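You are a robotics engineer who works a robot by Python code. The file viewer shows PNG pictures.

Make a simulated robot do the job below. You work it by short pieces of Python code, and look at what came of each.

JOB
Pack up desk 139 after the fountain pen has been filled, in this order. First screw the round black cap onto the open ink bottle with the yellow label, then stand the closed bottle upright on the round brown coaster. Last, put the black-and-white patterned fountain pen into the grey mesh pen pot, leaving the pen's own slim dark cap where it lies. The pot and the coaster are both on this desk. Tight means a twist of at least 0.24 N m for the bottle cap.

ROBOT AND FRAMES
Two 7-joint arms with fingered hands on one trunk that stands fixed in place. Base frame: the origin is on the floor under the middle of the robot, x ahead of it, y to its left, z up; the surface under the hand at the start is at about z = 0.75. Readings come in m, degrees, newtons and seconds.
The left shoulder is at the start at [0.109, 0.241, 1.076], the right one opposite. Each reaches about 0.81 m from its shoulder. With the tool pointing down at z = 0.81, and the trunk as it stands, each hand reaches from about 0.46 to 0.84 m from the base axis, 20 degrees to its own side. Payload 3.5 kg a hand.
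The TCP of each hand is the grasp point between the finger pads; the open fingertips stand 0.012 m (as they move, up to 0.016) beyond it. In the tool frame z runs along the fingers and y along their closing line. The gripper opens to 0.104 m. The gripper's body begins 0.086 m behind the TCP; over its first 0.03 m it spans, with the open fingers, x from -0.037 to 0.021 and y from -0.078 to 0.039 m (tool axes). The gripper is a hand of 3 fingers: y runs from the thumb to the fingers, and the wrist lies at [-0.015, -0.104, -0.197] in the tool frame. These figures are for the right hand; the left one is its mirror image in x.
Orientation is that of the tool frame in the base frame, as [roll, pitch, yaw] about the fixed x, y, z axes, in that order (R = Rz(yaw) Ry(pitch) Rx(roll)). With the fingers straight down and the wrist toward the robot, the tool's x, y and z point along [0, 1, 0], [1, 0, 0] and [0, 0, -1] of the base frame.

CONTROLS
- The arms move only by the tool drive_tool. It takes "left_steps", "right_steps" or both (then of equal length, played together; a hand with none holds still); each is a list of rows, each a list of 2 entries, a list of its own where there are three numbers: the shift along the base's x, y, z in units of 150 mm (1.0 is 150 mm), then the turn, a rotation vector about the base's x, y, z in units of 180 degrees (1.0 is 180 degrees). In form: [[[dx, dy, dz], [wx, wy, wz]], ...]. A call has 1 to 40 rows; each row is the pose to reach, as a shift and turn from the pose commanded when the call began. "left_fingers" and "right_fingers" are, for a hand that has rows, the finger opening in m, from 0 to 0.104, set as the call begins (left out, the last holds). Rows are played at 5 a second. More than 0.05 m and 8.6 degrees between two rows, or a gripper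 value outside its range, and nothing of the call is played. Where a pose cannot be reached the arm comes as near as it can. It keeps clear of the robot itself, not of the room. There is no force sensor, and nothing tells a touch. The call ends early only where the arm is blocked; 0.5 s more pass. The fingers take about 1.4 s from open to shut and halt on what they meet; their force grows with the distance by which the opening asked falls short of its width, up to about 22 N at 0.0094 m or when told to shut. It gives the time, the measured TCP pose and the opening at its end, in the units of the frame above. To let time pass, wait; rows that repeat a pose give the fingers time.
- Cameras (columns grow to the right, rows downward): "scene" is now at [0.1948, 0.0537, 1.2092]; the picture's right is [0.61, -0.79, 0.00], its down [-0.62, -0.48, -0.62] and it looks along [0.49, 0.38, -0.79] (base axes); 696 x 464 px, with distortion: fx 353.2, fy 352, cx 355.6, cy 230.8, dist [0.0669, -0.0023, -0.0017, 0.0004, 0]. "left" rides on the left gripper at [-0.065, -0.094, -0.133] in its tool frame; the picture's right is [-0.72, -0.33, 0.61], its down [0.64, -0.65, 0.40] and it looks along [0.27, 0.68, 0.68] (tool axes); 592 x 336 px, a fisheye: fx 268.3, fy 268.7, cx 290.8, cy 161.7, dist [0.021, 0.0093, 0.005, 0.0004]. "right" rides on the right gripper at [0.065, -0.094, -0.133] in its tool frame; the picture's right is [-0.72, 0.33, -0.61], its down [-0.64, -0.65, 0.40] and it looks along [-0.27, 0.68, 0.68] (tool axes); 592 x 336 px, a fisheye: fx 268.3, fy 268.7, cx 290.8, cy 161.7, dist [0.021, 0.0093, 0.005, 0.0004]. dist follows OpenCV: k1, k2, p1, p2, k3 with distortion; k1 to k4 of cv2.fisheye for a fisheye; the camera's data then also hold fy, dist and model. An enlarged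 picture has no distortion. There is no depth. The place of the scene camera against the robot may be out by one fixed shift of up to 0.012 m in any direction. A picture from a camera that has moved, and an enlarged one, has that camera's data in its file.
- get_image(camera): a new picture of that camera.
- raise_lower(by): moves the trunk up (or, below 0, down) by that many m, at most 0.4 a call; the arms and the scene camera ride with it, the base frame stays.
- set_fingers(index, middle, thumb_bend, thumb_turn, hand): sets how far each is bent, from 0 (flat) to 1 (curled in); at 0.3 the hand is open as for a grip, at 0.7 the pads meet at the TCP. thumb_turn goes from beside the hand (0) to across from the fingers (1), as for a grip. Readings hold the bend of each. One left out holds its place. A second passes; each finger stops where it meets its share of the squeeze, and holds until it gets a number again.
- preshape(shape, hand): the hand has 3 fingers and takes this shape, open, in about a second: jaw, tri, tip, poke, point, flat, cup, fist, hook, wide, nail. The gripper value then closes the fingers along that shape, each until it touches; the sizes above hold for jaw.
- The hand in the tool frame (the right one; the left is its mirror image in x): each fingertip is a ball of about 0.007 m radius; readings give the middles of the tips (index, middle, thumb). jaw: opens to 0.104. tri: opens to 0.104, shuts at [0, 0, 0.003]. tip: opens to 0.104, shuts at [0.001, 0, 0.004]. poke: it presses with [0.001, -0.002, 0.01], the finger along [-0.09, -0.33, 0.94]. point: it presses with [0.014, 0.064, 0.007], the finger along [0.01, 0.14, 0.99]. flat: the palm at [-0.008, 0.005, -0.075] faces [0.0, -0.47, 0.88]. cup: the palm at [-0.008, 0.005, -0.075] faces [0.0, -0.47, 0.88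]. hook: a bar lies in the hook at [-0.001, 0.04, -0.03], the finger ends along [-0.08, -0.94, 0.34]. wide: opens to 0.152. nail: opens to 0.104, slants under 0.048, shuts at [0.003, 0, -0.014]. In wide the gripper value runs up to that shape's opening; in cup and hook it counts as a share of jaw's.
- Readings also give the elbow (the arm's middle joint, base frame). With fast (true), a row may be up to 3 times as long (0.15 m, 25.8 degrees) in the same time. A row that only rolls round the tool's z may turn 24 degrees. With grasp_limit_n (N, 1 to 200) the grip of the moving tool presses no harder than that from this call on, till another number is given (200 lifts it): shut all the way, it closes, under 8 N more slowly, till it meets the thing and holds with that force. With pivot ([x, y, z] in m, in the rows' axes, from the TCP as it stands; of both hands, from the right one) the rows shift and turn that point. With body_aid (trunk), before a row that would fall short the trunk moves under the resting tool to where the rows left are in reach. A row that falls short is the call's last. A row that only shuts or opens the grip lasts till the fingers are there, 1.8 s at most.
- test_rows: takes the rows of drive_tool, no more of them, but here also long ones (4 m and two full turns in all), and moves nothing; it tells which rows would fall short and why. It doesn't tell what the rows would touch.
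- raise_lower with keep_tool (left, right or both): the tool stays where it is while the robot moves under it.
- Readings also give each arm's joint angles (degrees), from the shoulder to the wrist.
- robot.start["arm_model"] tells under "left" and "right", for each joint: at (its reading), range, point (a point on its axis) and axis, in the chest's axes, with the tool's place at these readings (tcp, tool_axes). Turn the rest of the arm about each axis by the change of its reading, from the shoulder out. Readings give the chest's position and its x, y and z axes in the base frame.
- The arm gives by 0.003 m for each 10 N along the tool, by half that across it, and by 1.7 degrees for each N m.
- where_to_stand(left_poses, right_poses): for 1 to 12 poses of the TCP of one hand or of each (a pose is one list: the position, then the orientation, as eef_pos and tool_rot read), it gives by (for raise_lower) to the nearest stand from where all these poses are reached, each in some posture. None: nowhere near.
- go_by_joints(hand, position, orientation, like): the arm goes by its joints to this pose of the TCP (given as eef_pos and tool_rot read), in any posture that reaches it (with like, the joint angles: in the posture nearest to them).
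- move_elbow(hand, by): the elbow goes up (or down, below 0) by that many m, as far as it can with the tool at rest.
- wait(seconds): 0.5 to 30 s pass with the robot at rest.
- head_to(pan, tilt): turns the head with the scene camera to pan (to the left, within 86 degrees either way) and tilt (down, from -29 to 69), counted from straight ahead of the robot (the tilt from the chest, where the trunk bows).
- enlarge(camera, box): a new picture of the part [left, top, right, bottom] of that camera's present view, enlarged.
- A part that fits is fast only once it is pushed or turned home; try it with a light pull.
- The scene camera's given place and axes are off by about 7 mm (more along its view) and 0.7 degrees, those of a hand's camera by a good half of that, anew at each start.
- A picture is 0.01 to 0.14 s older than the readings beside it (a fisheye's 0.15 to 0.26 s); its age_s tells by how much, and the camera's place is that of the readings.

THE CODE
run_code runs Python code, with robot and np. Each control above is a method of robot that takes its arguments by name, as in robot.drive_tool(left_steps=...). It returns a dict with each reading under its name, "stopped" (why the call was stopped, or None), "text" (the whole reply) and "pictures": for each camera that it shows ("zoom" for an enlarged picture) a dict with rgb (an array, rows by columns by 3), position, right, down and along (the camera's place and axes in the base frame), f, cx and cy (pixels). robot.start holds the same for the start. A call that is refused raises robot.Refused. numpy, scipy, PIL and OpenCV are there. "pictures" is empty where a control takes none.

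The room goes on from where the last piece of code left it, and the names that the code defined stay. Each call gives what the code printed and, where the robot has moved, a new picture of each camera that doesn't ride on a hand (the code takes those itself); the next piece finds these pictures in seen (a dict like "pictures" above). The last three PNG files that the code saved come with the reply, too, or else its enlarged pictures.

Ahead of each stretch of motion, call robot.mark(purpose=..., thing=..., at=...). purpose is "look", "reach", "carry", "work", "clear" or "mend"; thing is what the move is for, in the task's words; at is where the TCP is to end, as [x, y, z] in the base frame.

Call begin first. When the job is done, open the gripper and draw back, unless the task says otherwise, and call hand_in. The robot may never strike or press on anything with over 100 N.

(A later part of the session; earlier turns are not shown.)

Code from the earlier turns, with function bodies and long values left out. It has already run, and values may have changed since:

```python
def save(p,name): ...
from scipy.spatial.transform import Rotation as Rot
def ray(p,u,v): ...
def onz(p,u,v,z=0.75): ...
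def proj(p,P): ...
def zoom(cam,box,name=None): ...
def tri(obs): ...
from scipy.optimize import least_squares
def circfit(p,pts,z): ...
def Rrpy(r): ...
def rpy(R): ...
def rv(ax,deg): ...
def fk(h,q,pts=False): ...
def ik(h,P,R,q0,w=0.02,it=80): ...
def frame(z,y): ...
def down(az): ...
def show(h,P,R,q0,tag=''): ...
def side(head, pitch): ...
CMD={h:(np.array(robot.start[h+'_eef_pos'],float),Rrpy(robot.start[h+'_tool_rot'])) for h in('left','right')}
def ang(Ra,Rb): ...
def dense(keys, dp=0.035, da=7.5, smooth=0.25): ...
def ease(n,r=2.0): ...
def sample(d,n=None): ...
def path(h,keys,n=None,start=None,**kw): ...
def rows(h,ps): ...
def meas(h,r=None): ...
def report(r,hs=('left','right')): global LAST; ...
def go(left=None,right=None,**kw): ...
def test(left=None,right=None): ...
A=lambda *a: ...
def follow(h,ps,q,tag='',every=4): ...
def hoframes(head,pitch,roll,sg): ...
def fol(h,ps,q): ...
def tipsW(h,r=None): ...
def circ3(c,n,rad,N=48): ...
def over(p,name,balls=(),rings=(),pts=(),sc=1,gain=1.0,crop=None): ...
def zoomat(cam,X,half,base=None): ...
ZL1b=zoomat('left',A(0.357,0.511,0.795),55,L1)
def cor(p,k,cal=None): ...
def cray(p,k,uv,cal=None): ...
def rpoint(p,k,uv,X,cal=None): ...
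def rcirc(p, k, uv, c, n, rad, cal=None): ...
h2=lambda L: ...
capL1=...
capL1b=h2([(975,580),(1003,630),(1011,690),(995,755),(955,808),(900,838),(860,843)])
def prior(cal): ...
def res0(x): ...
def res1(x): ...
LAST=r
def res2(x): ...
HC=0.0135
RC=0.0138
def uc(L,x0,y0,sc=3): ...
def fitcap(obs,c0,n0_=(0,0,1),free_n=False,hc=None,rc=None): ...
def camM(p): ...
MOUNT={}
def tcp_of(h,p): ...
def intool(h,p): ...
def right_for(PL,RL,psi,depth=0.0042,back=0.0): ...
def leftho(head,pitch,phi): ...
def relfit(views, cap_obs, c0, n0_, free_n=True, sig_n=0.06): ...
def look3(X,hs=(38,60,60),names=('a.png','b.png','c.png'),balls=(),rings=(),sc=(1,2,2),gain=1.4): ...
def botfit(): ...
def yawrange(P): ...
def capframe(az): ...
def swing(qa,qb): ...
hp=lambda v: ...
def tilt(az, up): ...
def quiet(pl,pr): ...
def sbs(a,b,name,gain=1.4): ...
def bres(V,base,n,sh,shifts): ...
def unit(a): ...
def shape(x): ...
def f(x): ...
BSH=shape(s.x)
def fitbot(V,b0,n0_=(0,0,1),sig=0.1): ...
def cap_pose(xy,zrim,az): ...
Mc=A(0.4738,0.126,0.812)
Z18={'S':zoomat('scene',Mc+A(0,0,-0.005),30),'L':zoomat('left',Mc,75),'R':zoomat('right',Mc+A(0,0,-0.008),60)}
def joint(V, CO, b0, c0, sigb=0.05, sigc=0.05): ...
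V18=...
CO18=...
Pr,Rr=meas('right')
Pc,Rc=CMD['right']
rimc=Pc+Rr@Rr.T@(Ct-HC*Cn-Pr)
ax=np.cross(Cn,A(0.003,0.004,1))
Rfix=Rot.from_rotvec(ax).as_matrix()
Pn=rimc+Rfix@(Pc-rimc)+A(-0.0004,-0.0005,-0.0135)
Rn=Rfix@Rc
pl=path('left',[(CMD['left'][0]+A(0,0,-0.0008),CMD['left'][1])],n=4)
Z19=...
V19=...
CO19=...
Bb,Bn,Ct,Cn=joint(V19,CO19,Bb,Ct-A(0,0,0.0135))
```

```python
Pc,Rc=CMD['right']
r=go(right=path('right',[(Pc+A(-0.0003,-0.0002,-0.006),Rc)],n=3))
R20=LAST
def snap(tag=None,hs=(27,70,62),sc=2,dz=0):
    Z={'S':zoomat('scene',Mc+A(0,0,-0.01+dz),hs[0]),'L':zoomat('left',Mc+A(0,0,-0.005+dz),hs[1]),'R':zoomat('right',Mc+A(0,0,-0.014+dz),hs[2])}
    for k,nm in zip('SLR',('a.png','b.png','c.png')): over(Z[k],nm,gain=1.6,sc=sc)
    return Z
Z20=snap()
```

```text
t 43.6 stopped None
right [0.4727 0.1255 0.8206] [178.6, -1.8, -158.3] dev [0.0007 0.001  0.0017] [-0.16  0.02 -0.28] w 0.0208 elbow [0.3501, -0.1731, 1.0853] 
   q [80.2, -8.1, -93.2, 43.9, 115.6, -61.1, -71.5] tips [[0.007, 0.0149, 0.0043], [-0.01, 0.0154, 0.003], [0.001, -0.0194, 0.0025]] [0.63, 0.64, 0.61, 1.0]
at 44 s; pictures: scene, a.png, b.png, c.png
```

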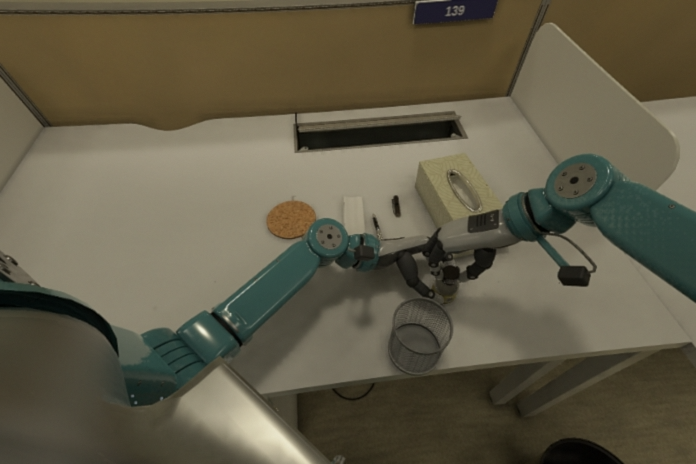

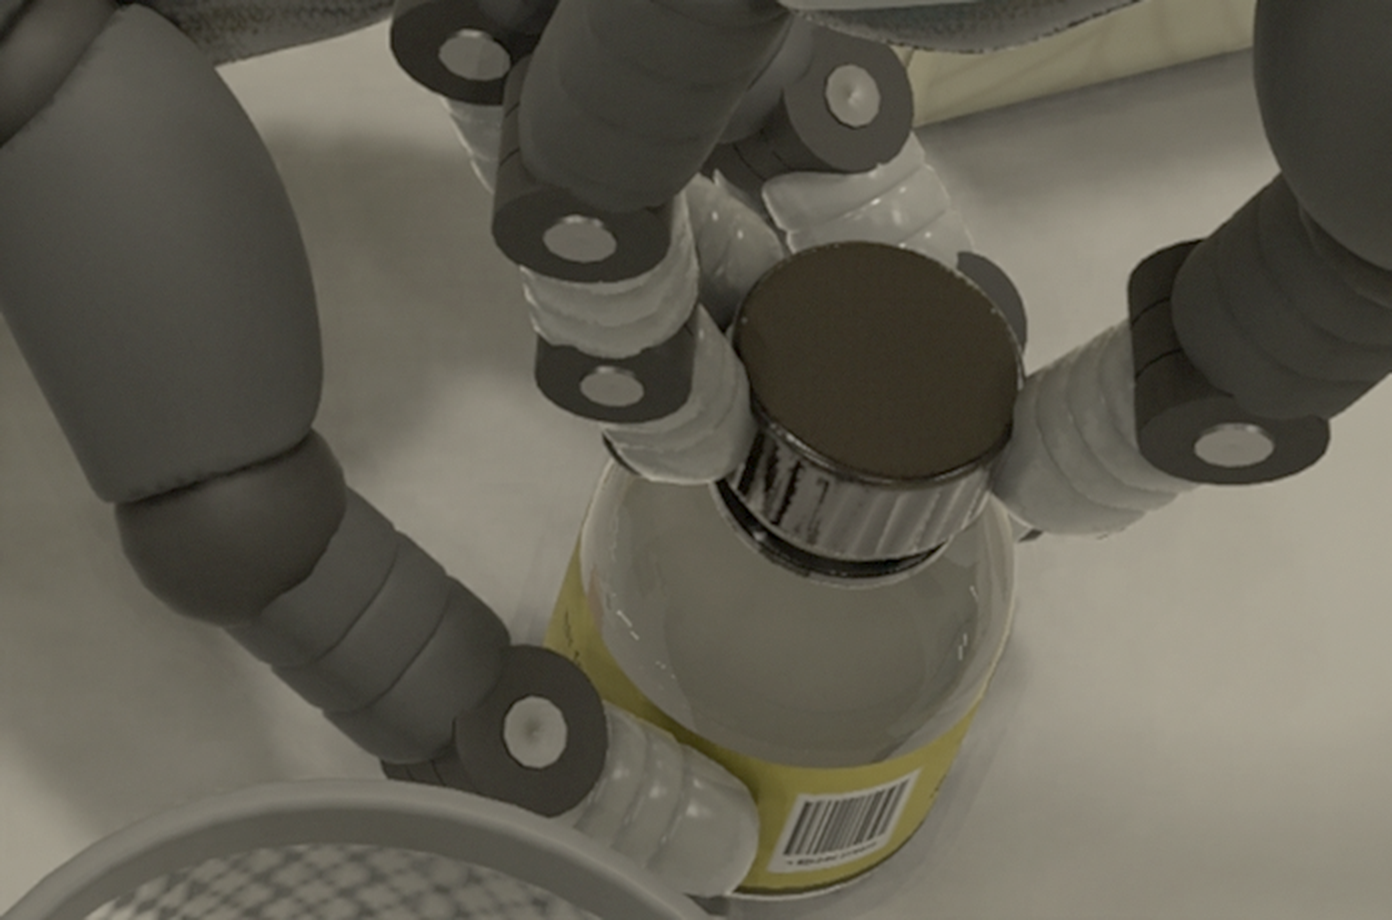

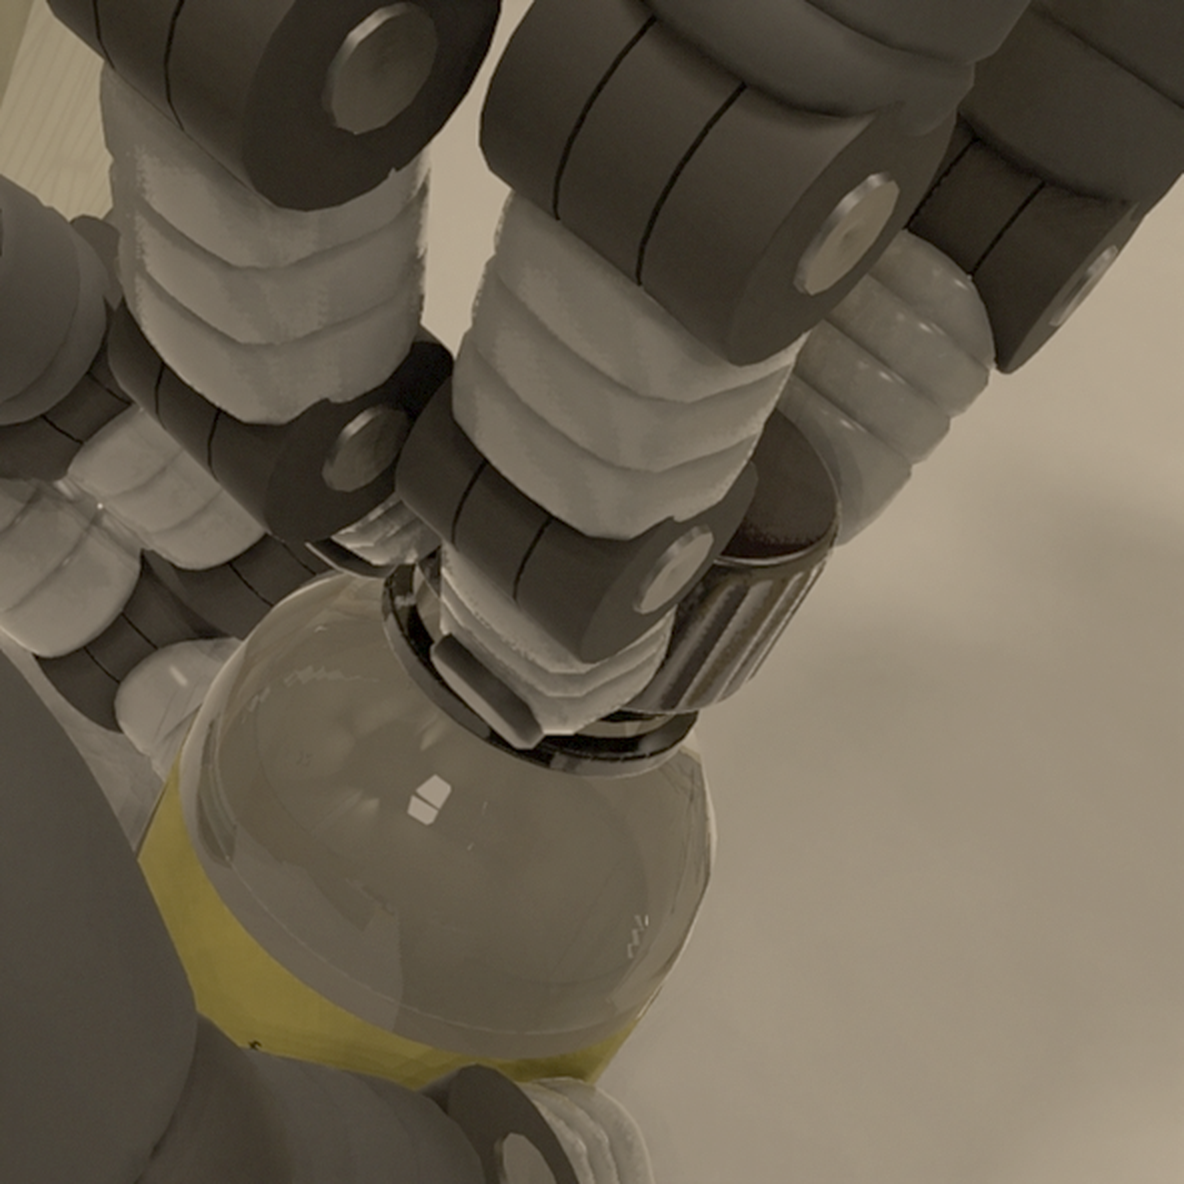

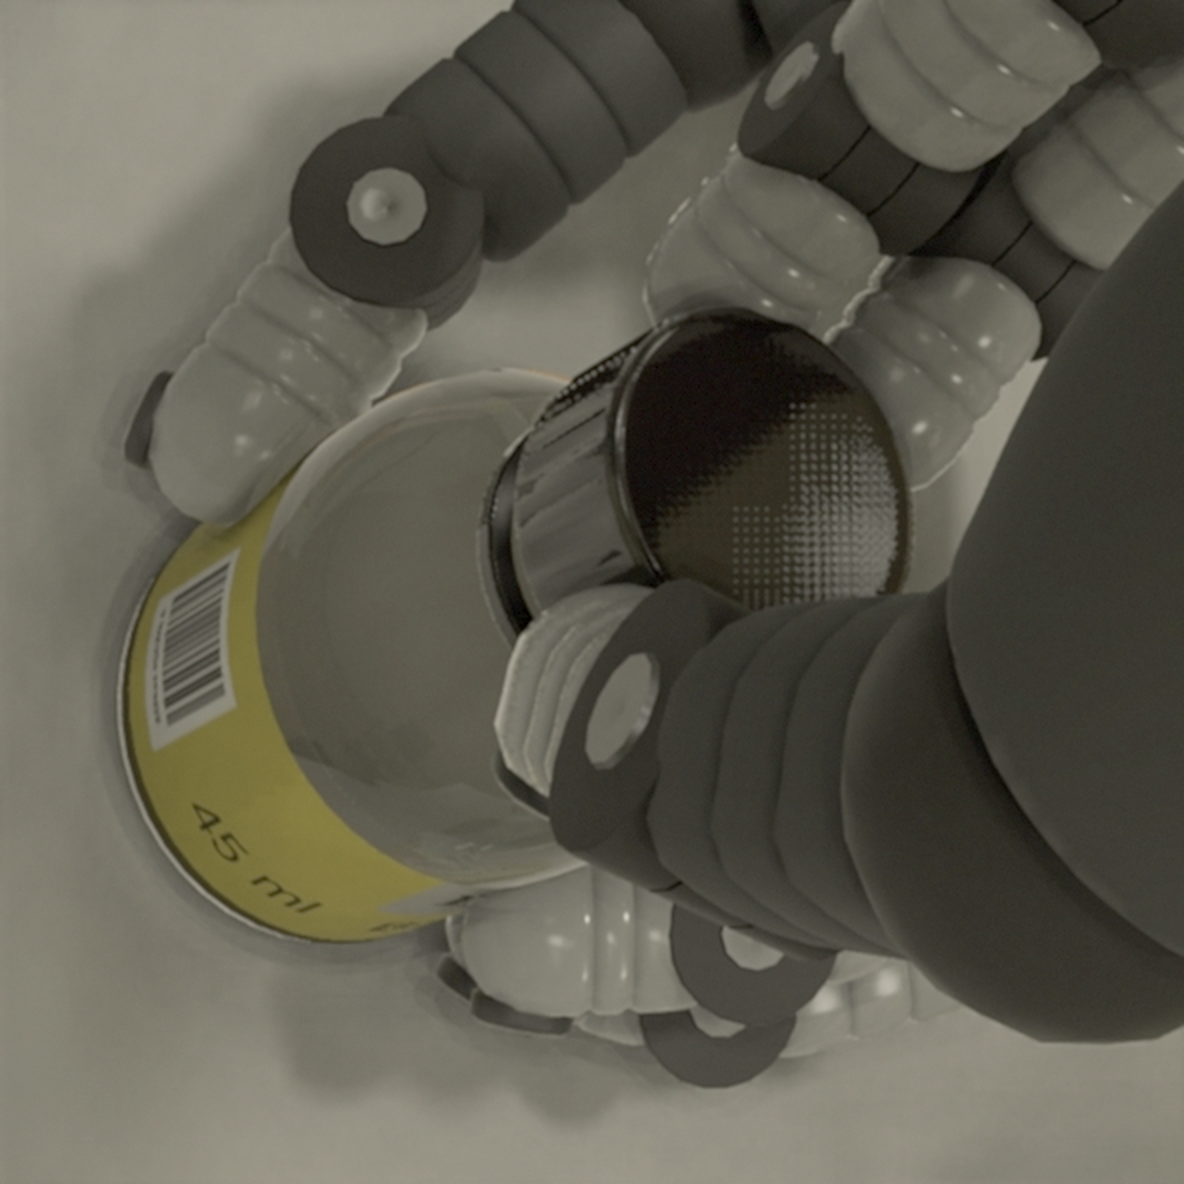

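```python
nR=unit(A(-0.030,-0.022,1)); capR_top=A(-0.002,0.0004,-0.0003)
camL=np.array(Z20['L']['position']); print('left cam',camL)
def twist(deg,dz,n=None,c_tool=None,start=None,dz0=0.0):
    P,R=start or CMD['right']; c=P+R@(capR_top+0.006*nR if c_tool is None else c_tool)
    if n is None:
        n=1
        while ease(n,1.6)[1]*8.3<abs(deg): n+=1
    out=[]
    for i,s_ in enumerate(ease(n,1.6)[0]):
        Q=rv([0,0,1],deg*s_); out.append((c+Q@(P-c)+A(0,0,dz*s_+dz0*min(1,(i+1)/3)),Q@R))
    return out
for d in (-90,-100,-110,-120,-130,-140):
    P,R=twist(d,-0.003)[-1]; cr=P+R@MOUNT['right'][0]; print(d,cr.round(3),np.linalg.norm(cr-camL).round(3))
pr=twist(-100,-0.0009,dz0=-0.002); print(len(pr),quiet(None,pr))
```

```text
left cam [0.384  0.215  0.8913]
-90 [0.358 0.148 0.948] 0.091
-100 [0.363 0.168 0.948] 0.076
-110 [0.373 0.187 0.948] 0.064
-120 [0.385 0.203 0.948] 0.058
-130 [0.4   0.218 0.948] 0.059
-140 [0.417 0.229 0.948] 0.067
14 every row is in reach
at 44 s; pictures: scene
```

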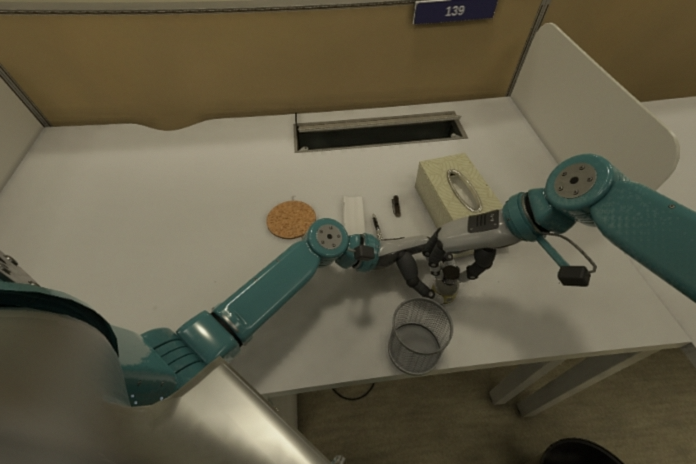

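```python
pr=twist(-105,-0.0009,dz0=-0.002)
robot.mark(purpose='work',thing='screw the round black cap onto the ink bottle',at=pr[-1][0].round(4).tolist())
r=go(right=pr); report(r,['left'])
Z21=snap(sc=2)
```

```text
t 46.8 stopped None
right [0.4746 0.1271 0.8179] [178.3, -2.2, 96.9] dev [ 0.0015 -0.0004  0.0019] [ 0.49 -0.1  -0.09] w 0.0206 elbow [0.3397, -0.1833, 1.0481] 
   q [73.0, -5.4, -94.5, 82.3, 26.2, -79.8, 88.9] tips [[0.0053, 0.0149, 0.0047], [-0.0099, 0.0167, 0.0039], [-0.0004, -0.0187, 0.0022]] [0.64, 0.64, 0.61, 1.0]
t 46.8 stopped None
left [0.4751 0.1239 0.7726] [-179.6, 62.9, 88.3] dev [0.0001 0.0012 0.0011] [-0.2   0.   -0.06] w 0.0347 elbow [0.1017, 0.3099, 0.8844] 
   q [8.4, 13.9, -2.2, 88.8, 77.8, -52.6, -1.9] tips [[-0.0057, 0.0217, 0.0037], [0.0109, 0.0235, 0.0036], [0.0001, -0.0273, 0.0031]] [0.59, 0.57, 0.55, 1.0]
at 47 s; pictures: scene, a.png, b.png, c.png
```

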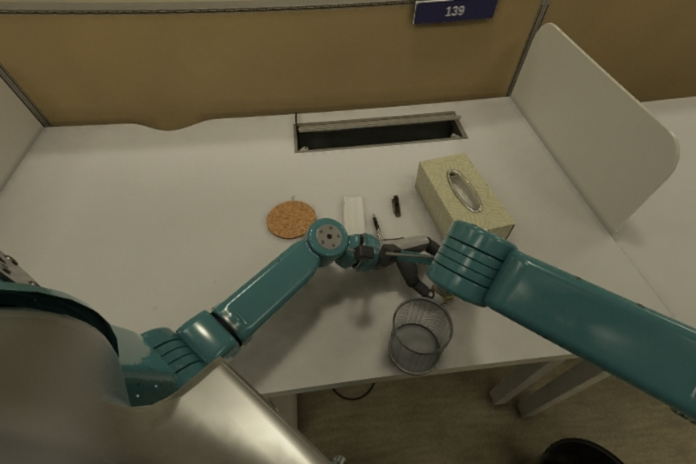

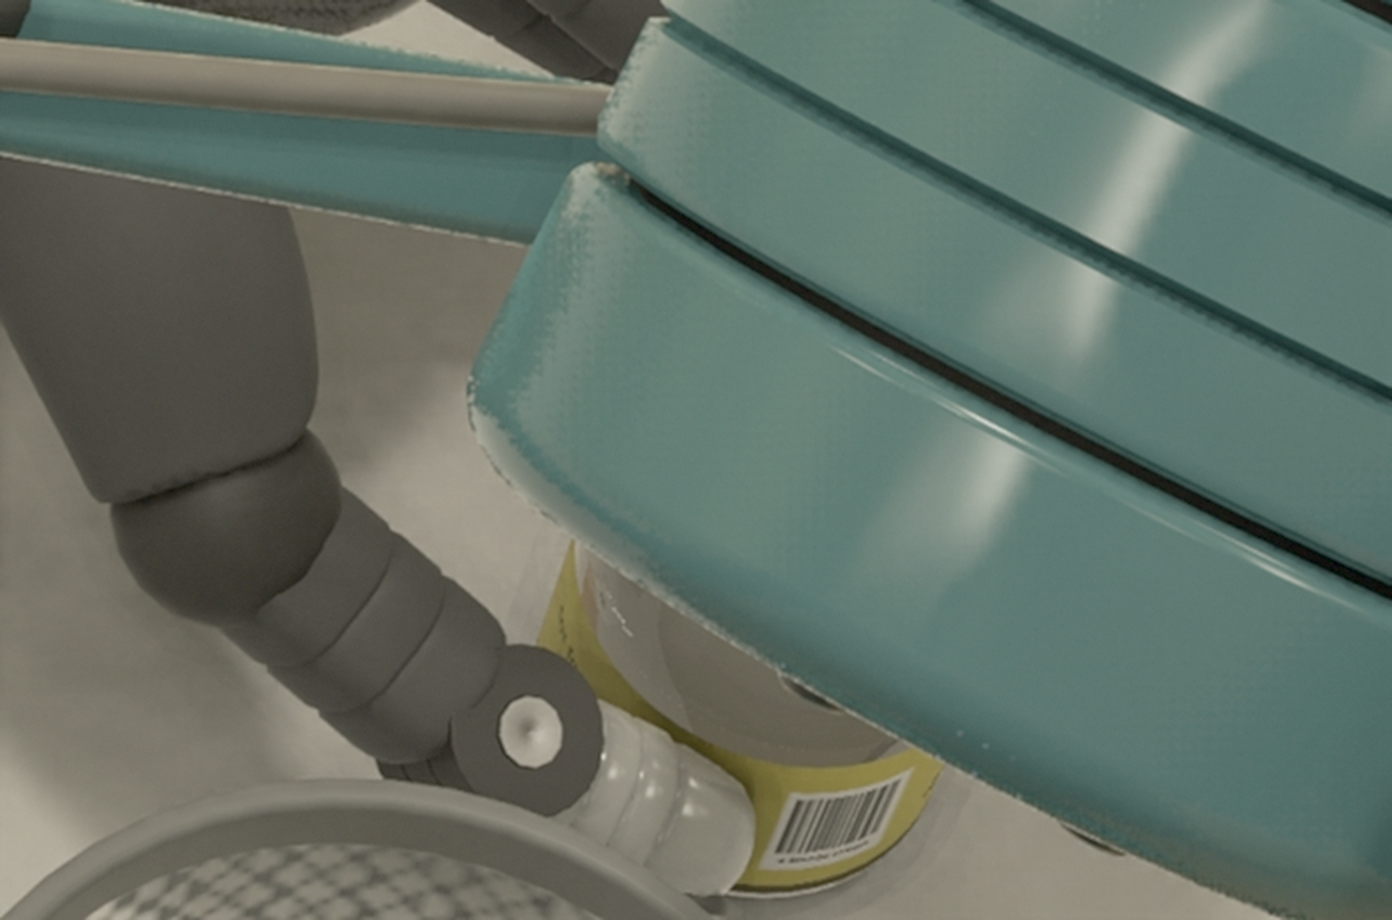

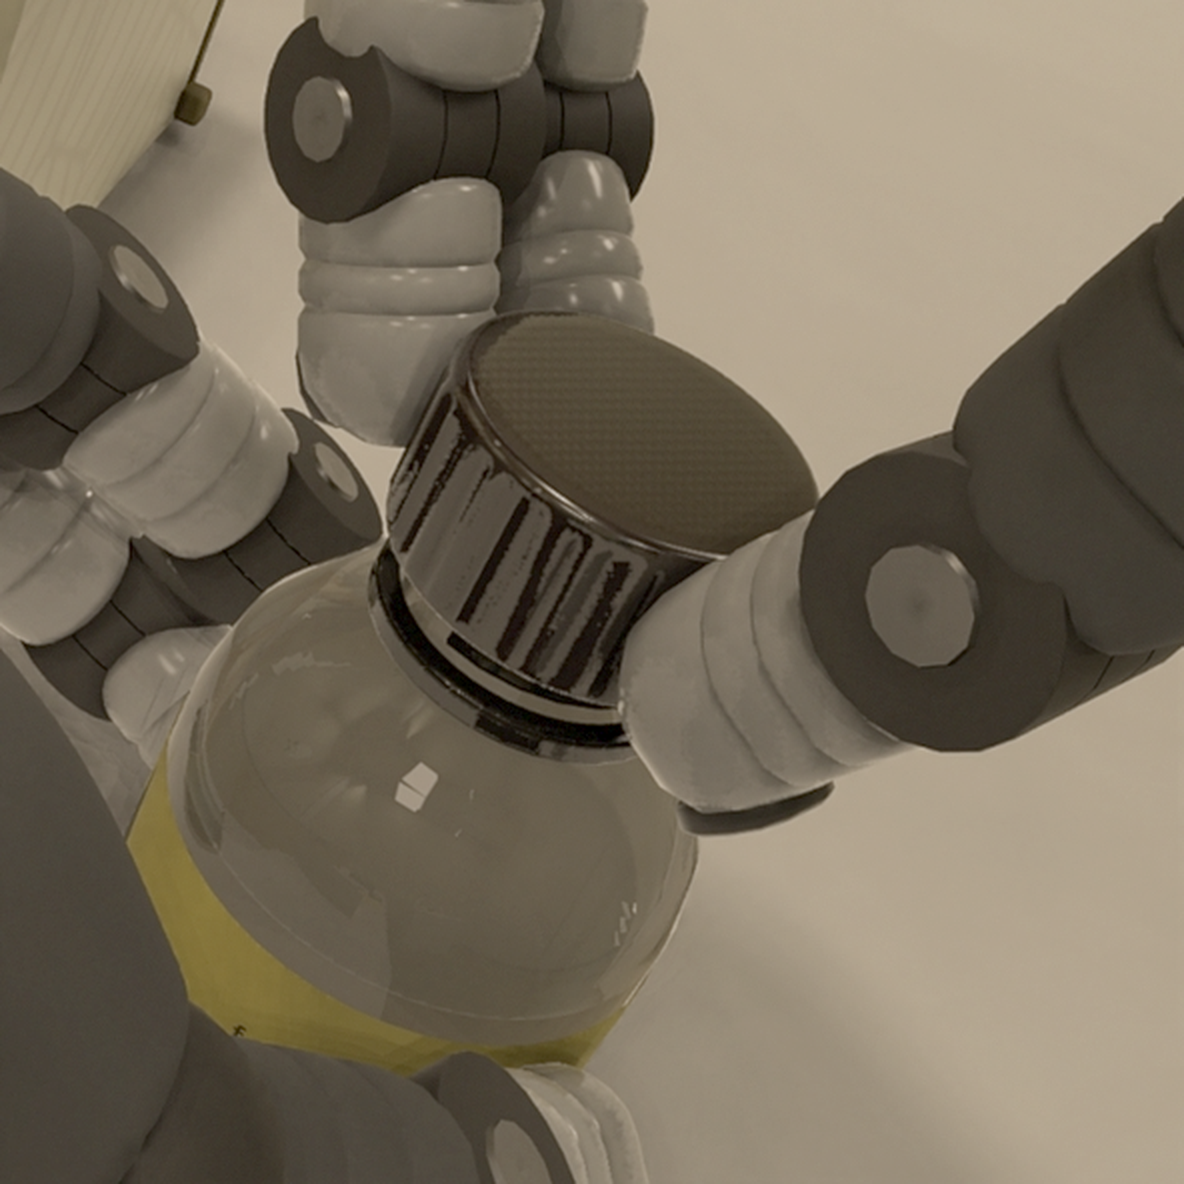

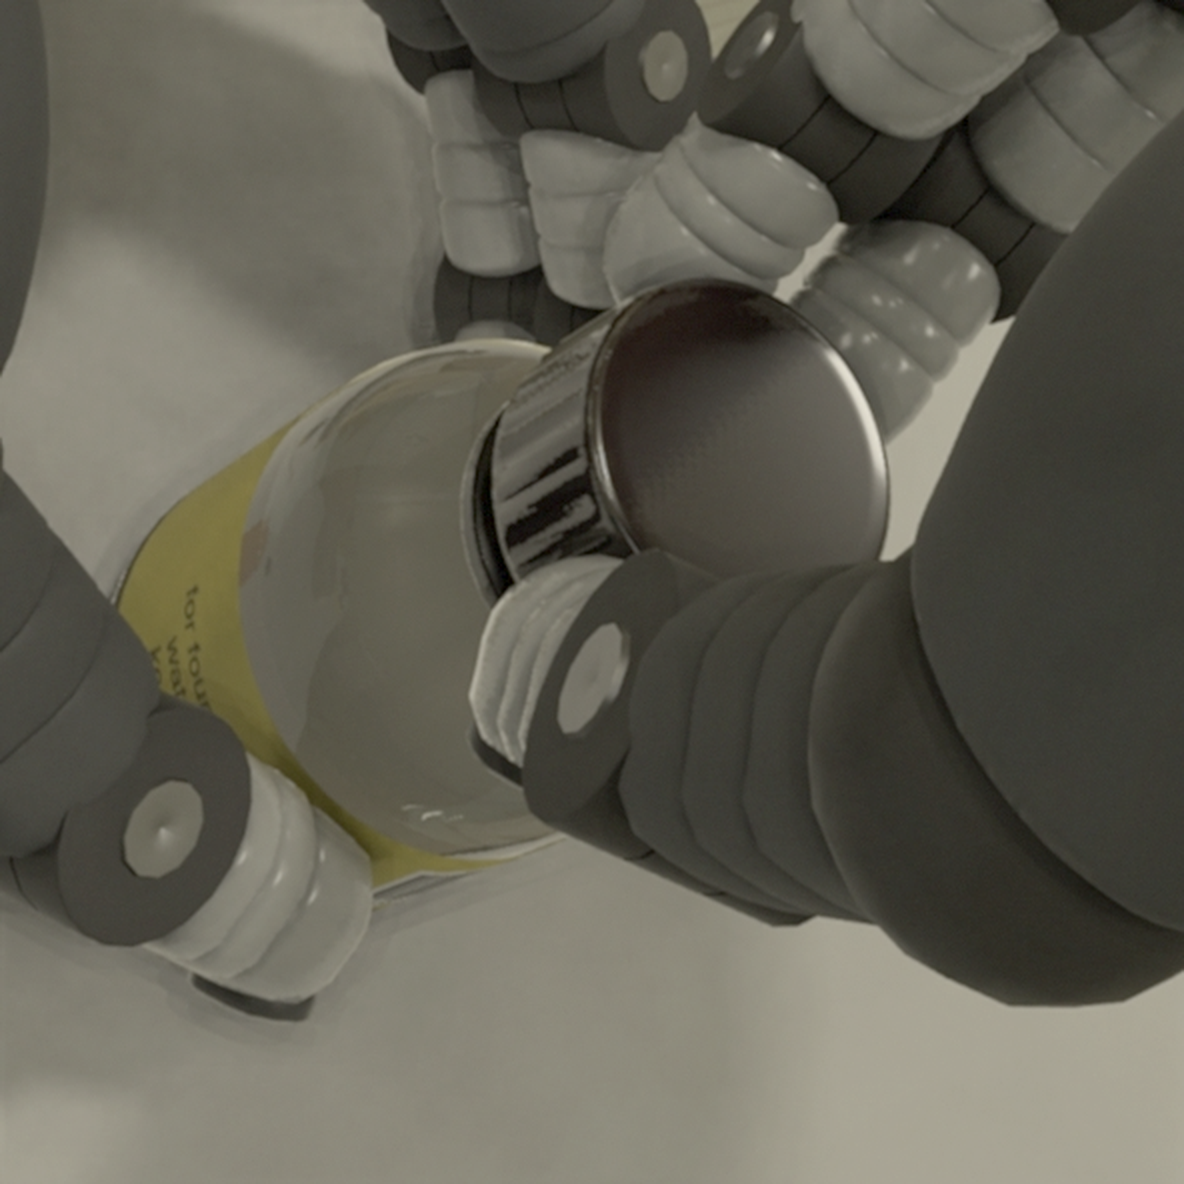

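```python
V21=[(Z21['L'],'L',dict(t=h2([(166,755),(173,815),(203,885),(265,955),(345,1005),(425,1036),(505,1046),(565,1034),(615,1008)]),c=h2([(367,585),(385,648),(440,703),(515,748),(585,763),(630,759)]))),
 (Z21['R'],'R',dict(t=h2([(285,440),(255,495),(238,575),(243,660),(275,745),(330,810),(400,848),(480,861)]),c=h2([(482,430),(463,480),(465,545),(488,603)])))]
CO21=[(h2([(388,510),(398,560),(440,615),(500,665),(560,697),(610,709)]),h2([(490,318),(540,310),(610,321),(690,355),(760,408),(808,468),(460,385),(490,452),(560,518),(640,553),(700,562)])),
 (h2([(515,400),(497,445),(495,510),(513,578)]),h2([(650,288),(705,279),(765,293),(822,333),(866,395),(889,475),(884,550),(588,410),(595,480),(622,540)]))]
Bb,Bn,Ct,Cn=joint(V21,CO21,A(0.474,0.125,0.746),A(0.475,0.125,0.82))
joint(V21[:1],CO21[:1],Bb,Ct)
Pr,Rr=meas('right'); print('cap in tool',Rr.T@(Ct-Pr),Rr.T@-Cn)
```

```text
cost 11.1 base [0.4752 0.126  0.7447] nb [-0.0052  0.      1.    ] mouth [0.4748 0.126  0.8127] 
 cap top [0.4746 0.1262 0.8199] nc [-0.0041  0.0063  1.    ] rim [0.4746 0.1261 0.8064] rim-mouth [-0.0002  0.0001 -0.0063] 
 shifts [[-0.0007, -0.001, 0.0008], [0.0007, 0.001, -0.0008]]
cost 4.4 base [0.4747 0.1252 0.7452] nb [-0.0051 -0.0063  1.    ] mouth [0.4743 0.1247 0.8132] 
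 cap top [0.4734 0.1255 0.821 ] nc [-0.0076  0.0055  1.    ] rim [0.4735 0.1254 0.8075] rim-mouth [-0.0008  0.0007 -0.0057] 
 shifts [[0.0, 0.0, -0.0]]
cap in tool [-0.0008 -0.0001 -0.0021] [-0.0452 -0.0264  0.9986]
at 47 s; pictures: none, as the robot has not moved
```

```python
P,R=CMD['right']; CC=P+R@(capR_top+0.006*nR); print(CC,P)
CT=A(-0.002,0.0,0.0)
def atcap(az,z): R=down(az); return A(CC[0],CC[1],z)-R@CT,R
def curaz(): y=CMD['right'][1][:,1]; return np.degrees(np.arctan2(y[1],y[0]))
def arc(a0,a1,z0,z1):
    n=1
    while ease(n,1.5)[1]*8.2<abs(a1-a0): n+=1
    return [atcap(a0+(a1-a0)*s_,z0+(z1-z0)*s_) for s_ in ease(n,1.5)[0]]
zc_=P[2]+0.0003
back=[CMD['right']]+arc(curaz(),118,zc_,zc_); fw=arc(118,-15,zc_,zc_-0.0012)
print(len(back),quiet(None,back+fw))
robot.mark(purpose='work',thing='screw the round black cap onto the ink bottle (new grip)',at=back[-1][0].round(4).tolist())
r=go(right=back,right_fingers=0.04)
Z22=snap(sc=1)
```

```text
[0.4737 0.1256 0.8102] [0.4731 0.1275 0.816 ]
16 every row is in reach
t 51.6 stopped None
right [0.4726 0.1251 0.8169] [179.7, 0.2, -151.7] dev [0.0006 0.0004 0.0006] [ 0.36 -0.03  0.3 ] w 0.0399 elbow [0.3449, -0.1523, 1.0769] 
   q [77.2, -11.2, -85.5, 38.6, 107.2, -67.7, -78.5] tips [[0.0053, 0.027, 0.0041], [-0.0122, 0.0267, 0.0043], [0.0001, -0.0278, 0.0038]] [0.55, 0.55, 0.55, 1.0]
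at 52 s; pictures: scene, a.png, b.png, c.png
```

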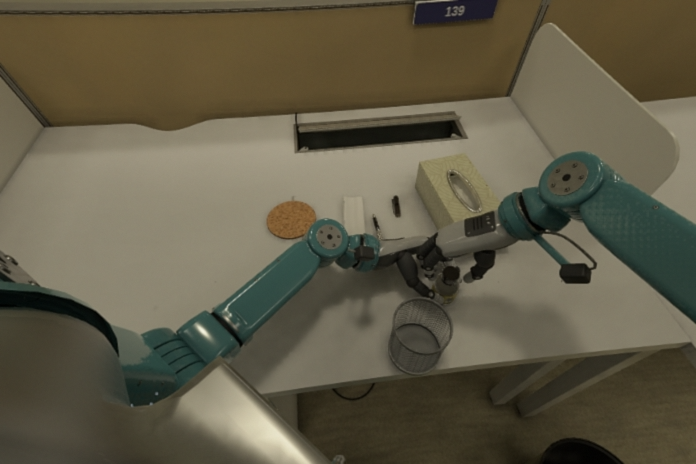

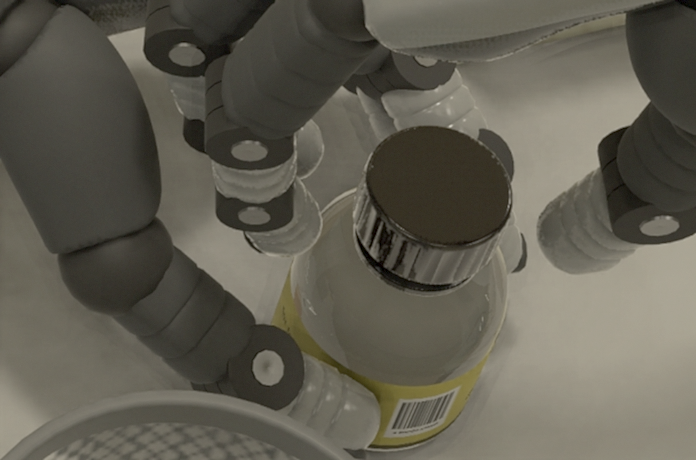

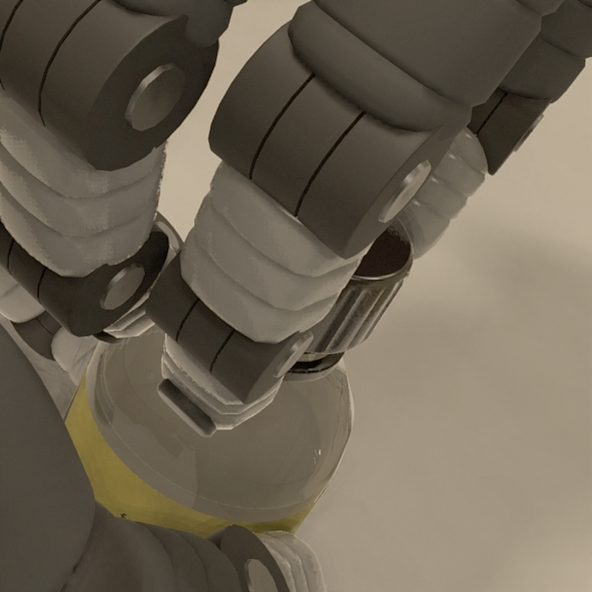

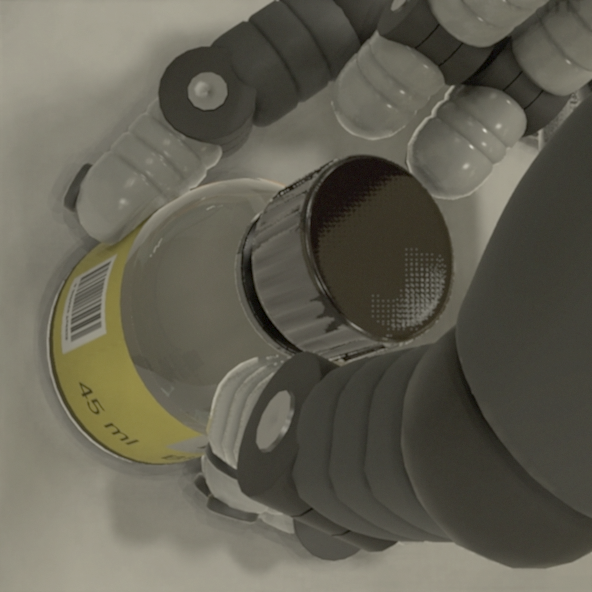

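```python
r=go(left=[CMD['left']],right=[CMD['right']],left_fingers=0.0,right_fingers=0.0,grasp_limit_n=14)
LB=[225,100,405,280]; RB=[190,95,330,235]
Za={'L':zoom('left',LB),'R':zoom('right',RB)}
fw=arc(118,-15,zc_,zc_-0.0012)
robot.mark(purpose='work',thing='screw the round black cap onto the ink bottle',at=fw[-1][0].round(4).tolist())
r=go(right=fw); report(r,['left'])
Zb={'L':zoom('left',LB),'R':zoom('right',RB)}
sbs(Za['L'],Zb['L'],'a.png',1.6); sbs(Za['R'],Zb['R'],'c.png',1.6)
Z23={'L':zoomat('left',Mc+A(0,0,-0.005),70)}; over(Z23['L'],'b.png',gain=1.6,sc=2)
```

```text
t 53.0 stopped None
left [0.4766 0.1238 0.7719] [-179.6, 62.9, 88.3] dev [0.0016 0.0011 0.0004] [-0.2   0.   -0.06] w 0.0334 elbow [0.1003, 0.3092, 0.8847] 
   q [8.4, 13.8, -2.2, 88.7, 77.8, -52.5, -2.0] tips [[-0.0057, 0.0214, 0.0035], [0.0113, 0.0231, 0.0047], [-0.0009, -0.0275, 0.0029]] [0.59, 0.58, 0.55, 1.0]
right [0.4731 0.1259 0.8186] [179.7, 0.2, -151.8] dev [0.0011 0.0012 0.0023] [ 0.36 -0.04  0.2 ] w 0.0192 elbow [0.3449, -0.1523, 1.0769] 
   q [77.2, -11.1, -85.5, 38.9, 107.1, -67.6, -78.2] tips [[0.0056, 0.0161, 0.0033], [-0.0107, 0.0149, 0.0045], [0.0007, -0.0192, 0.003]] [0.63, 0.64, 0.61, 1.0]
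t 57.1 stopped None
right [0.4752 0.1276 0.8165] [179.7, 0.0, 75.0] dev [0.0009 0.0001 0.0014] [-0.08 -0.29  0.  ] w 0.0197 elbow [0.3192, -0.134, 1.0399] 
   q [69.1, -15.3, -89.8, 69.0, 24.0, -94.0, 99.5] tips [[0.0056, 0.0161, 0.0033], [-0.0107, 0.0149, 0.0045], [-0.0001, -0.0192, 0.0025]] [0.63, 0.64, 0.61, 1.0]
t 57.1 stopped None
left [0.4759 0.1237 0.7729] [-179.6, 62.8, 88.3] dev [0.0009 0.001  0.0014] [-0.1   0.   -0.06] w 0.0334 elbow [0.103, 0.314, 0.8838] 
   q [8.4, 14.0, -2.2, 89.0, 77.7, -52.6, -1.7] tips [[-0.0057, 0.0214, 0.0035], [0.0128, 0.0236, 0.0041], [0.0, -0.0269, 0.002]] [0.6, 0.58, 0.55, 1.0]
at 57 s; pictures: scene, a.png, c.png, b.png
```

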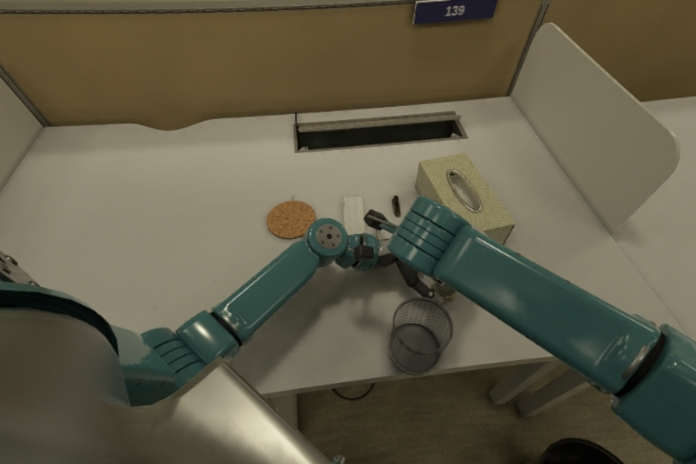

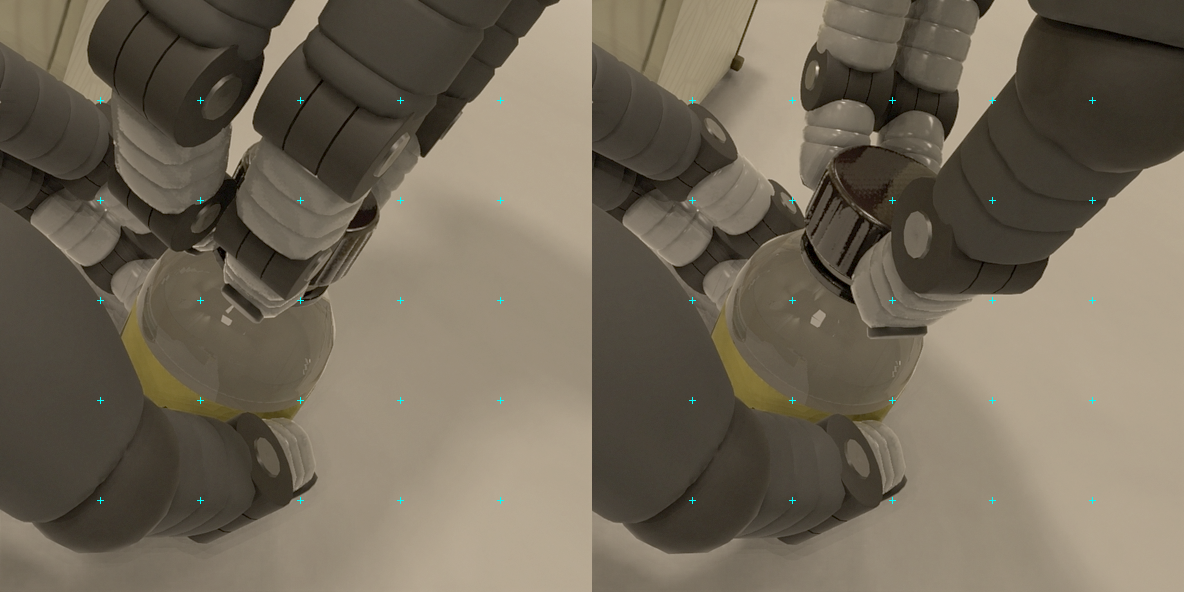

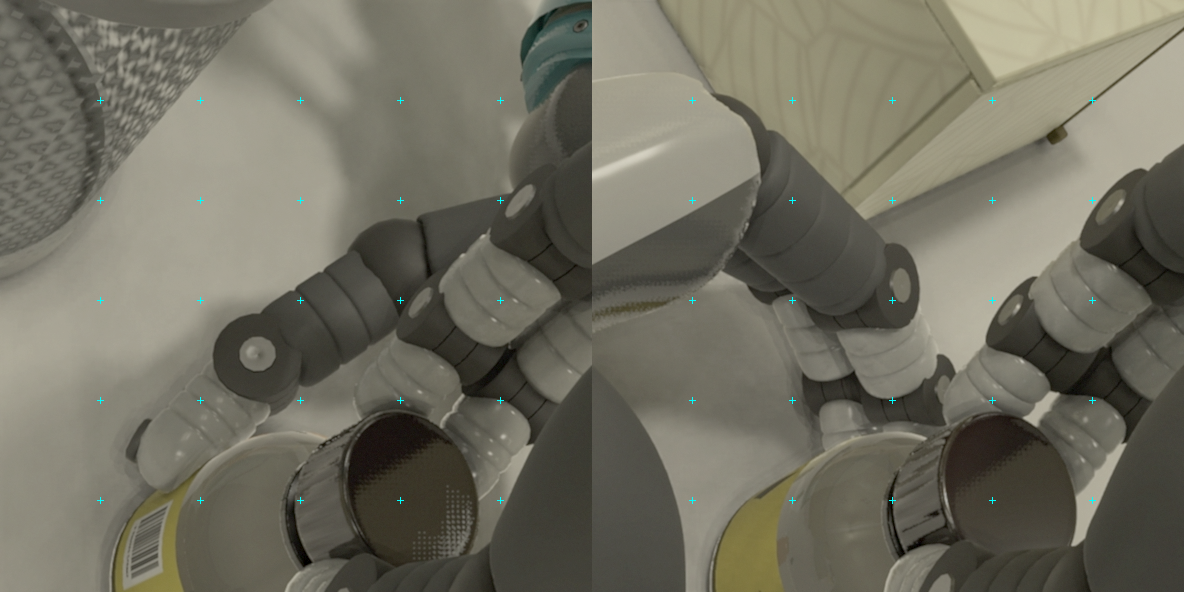

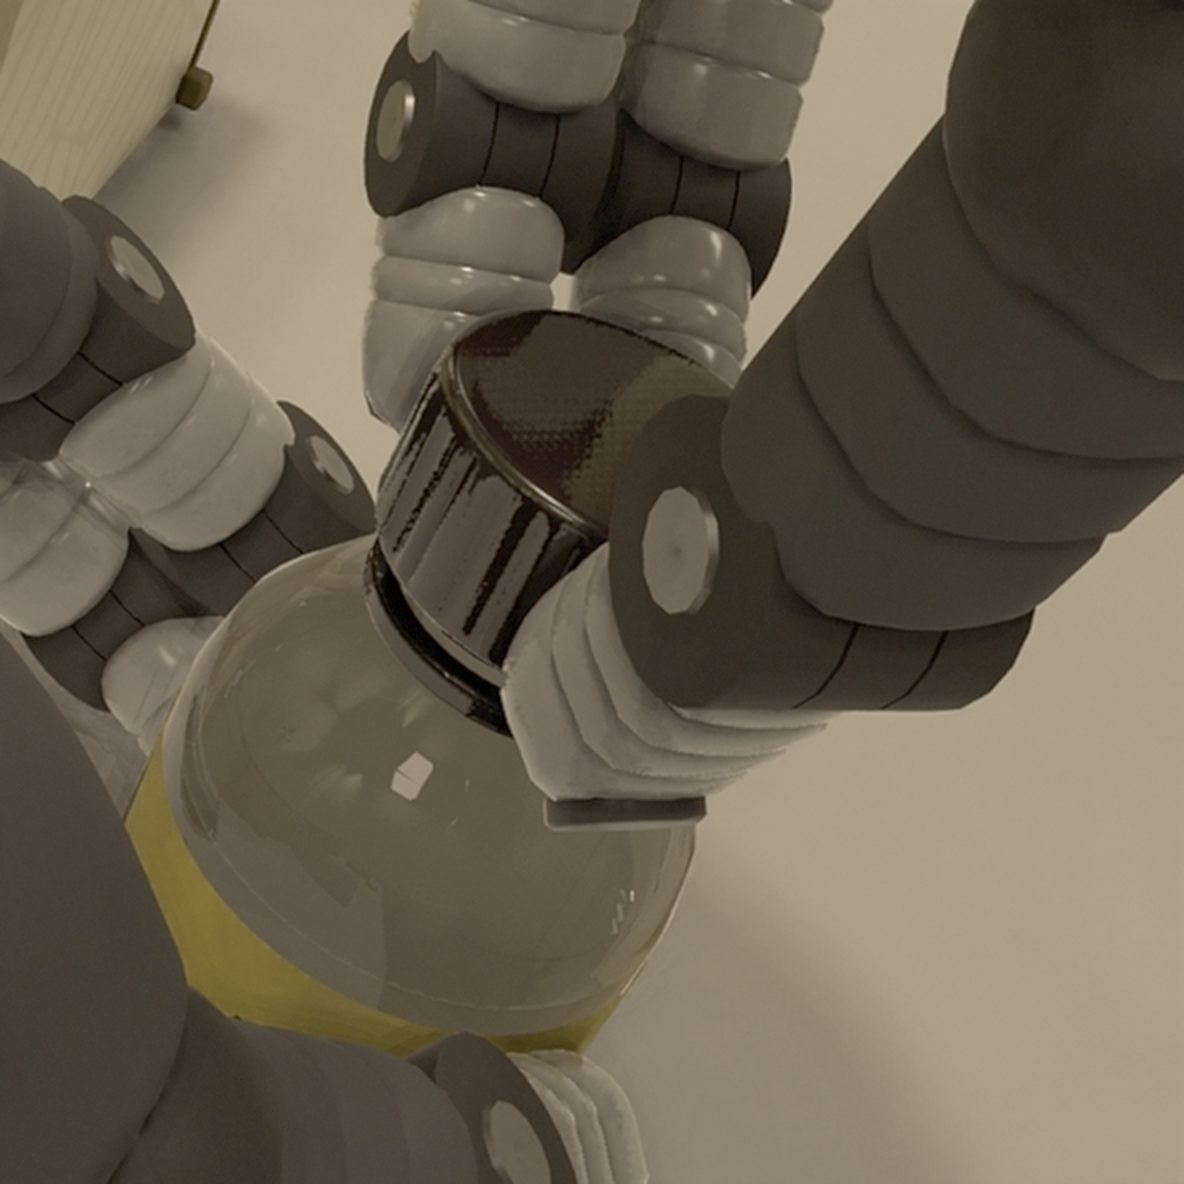

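```python
def capdepth(p_,o,rim,top,k='L'):
    def f(x):
        n=unit(A(x[3],x[4],1)); out=bres([(p_,k,o)],x[:3],n,BSH,[np.zeros(3)])+[x[3:5]/0.02,[(x[2]-0.7455)/0.002]]
        rc_=x[:3]+(BSH['m'][0]+x[5])*n
        if len(rim): out.append(rcirc(p_,k,rim,rc_,n,RC)/0.0003)
        if len(top): out.append(rcirc(p_,k,top,rc_+(HC-0.0007)*n,n,RC)/0.0003)
        return np.concatenate(out)
    s=least_squares(f,[0.475,0.125,0.745,0,0,-0.006],x_scale=0.003); print('base',s.x[:3],'tilt',s.x[3:5],'rim-mouth %.4f'%s.x[5],'cost %.1f'%s.cost); return s.x
capdepth(Z21['L'],V21[0][2],*CO21[0])
o23=dict(t=h2([(161,740),(168,803),(198,873),(260,943),(340,993),(420,1025),(500,1035),(560,1023),(612,997)]),c=h2([(363,575),(381,638),(436,693),(505,735)]))
capdepth(Z23['L'],o23,h2([(377,515),(388,565),(430,618),(490,665)]),h2([(478,320),(530,309),(600,320),(680,354),(445,385),(477,452),(545,515),(595,545)]))
zc_-=0.0011
back=[CMD['right']]+arc(curaz(),118,zc_,zc_); print(quiet(None,back+arc(118,-15,zc_,zc_-0.0012)))
```

```text
base [0.4746 0.1251 0.7459] tilt [-0.0123  0.0019] rim-mouth -0.0065 cost 4.7
base [0.4758 0.1247 0.7462] tilt [-0.0162  0.0063] rim-mouth -0.0076 cost 1.7
every row is in reach
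at 57 s; pictures: scene
```

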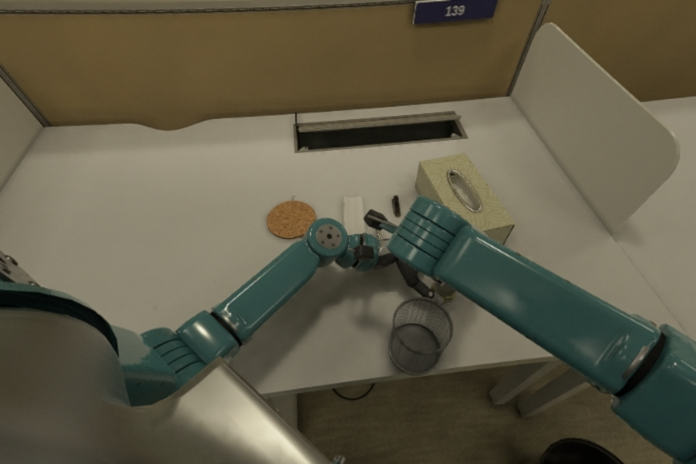

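```python
# depth of the liner inside the cap, from an earlier picture
a,b,e=fitcap([(ZL1b,'L',capL1,capL1b)],A(0.356,0.51,0.747))
for pts in (h2([(880,552),(830,553),(785,575),(750,620),(737,680),(748,740),(780,780)]),h2([(845,599),(800,617),(778,675),(797,730),(838,750),(890,730),(913,672),(893,620)])):
    s=least_squares(lambda x:rcirc(ZL1b,'L',pts,a+A(0,0,HC-x[0]),[0,0,1],x[1])*1000,[0.01,0.009],x_scale=0.003); print('ring depth, radius',s.x)
robot.mark(purpose='work',thing='screw the round black cap onto the ink bottle (new grip)',at=back[-1][0].round(4).tolist())
r=go(right=back,right_fingers=0.04)
r=go(right=[CMD['right']],right_fingers=0.0,grasp_limit_n=14)
RB=[215,150,355,290]
Za={'L':zoom('left',LB),'R':zoom('right',RB)}
fw=arc(118,-15,zc_,zc_-0.0011)
robot.mark(purpose='work',thing='screw the round black cap onto the ink bottle',at=fw[-1][0].round(4).tolist())
r=go(right=fw); report(r,['left'])
Zb={'L':zoom('left',LB),'R':zoom('right',RB)}
sbs(Za['L'],Zb['L'],'a.png',1.6); sbs(Za['R'],Zb['R'],'c.png',1.6)
Z24={'L':zoomat('left',Mc+A(0,0,-0.005),70)}; over(Z24['L'],'b.png',gain=1.6,sc=2)
```

```text
ring depth, radius [0.0104 0.011 ]
ring depth, radius [0.0095 0.0065]
t 62.3 stopped None
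right [0.4729 0.1241 0.8165] [179.7, 0.0, -151.8] dev [ 0.0009 -0.0006  0.0013] [0.26 0.14 0.2 ] w 0.0386 elbow [0.3453, -0.1534, 1.0711] 
   q [76.8, -10.9, -84.3, 39.4, 105.8, -68.1, -77.7] tips [[0.0061, 0.0274, 0.0044], [-0.0109, 0.0278, 0.0042], [0.0001, -0.0273, 0.0035]] [0.54, 0.55, 0.55, 1.0]
t 63.6 stopped None
right [0.4726 0.1244 0.8166] [179.9, 0.0, -152.0] dev [ 0.0006 -0.0003  0.0014] [ 0.09  0.05 -0.  ] w 0.0208 elbow [0.3453, -0.1534, 1.0711] 
   q [76.9, -10.8, -84.5, 39.7, 105.6, -67.9, -77.3] tips [[0.007, 0.0174, 0.0046], [-0.0113, 0.0161, 0.0036], [-0.0005, -0.0183, 0.003]] [0.63, 0.63, 0.61, 1.0]
t 67.6 stopped None
right [0.4751 0.1284 0.8148] [-179.8, 0.0, 75.0] dev [0.0008 0.0009 0.0007] [ 0.05  0.19 -0.  ] w 0.0206 elbow [0.323, -0.1331, 1.0429] 
   q [69.2, -15.1, -89.7, 68.9, 24.5, -93.5, 99.4] tips [[0.005, 0.0166, 0.0042], [-0.0125, 0.0149, 0.0036], [-0.0005, -0.0183, 0.003]] [0.64, 0.64, 0.61, 1.0]
t 67.6 stopped None
left [0.4756 0.1248 0.7708] [-179.7, 62.7, 88.1] dev [ 0.0006  0.0021 -0.0007] [ 0.   -0.05 -0.18] w 0.0327 elbow [0.0999, 0.3126, 0.8868] 
   q [8.4, 13.9, -2.2, 88.8, 77.8, -52.6, -1.9] tips [[-0.0057, 0.0214, 0.0035], [0.0113, 0.0233, 0.0041], [-0.0006, -0.0275, 0.0026]] [0.59, 0.58, 0.55, 1.0]
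at 68 s; pictures: scene, a.png, c.png, b.png
```

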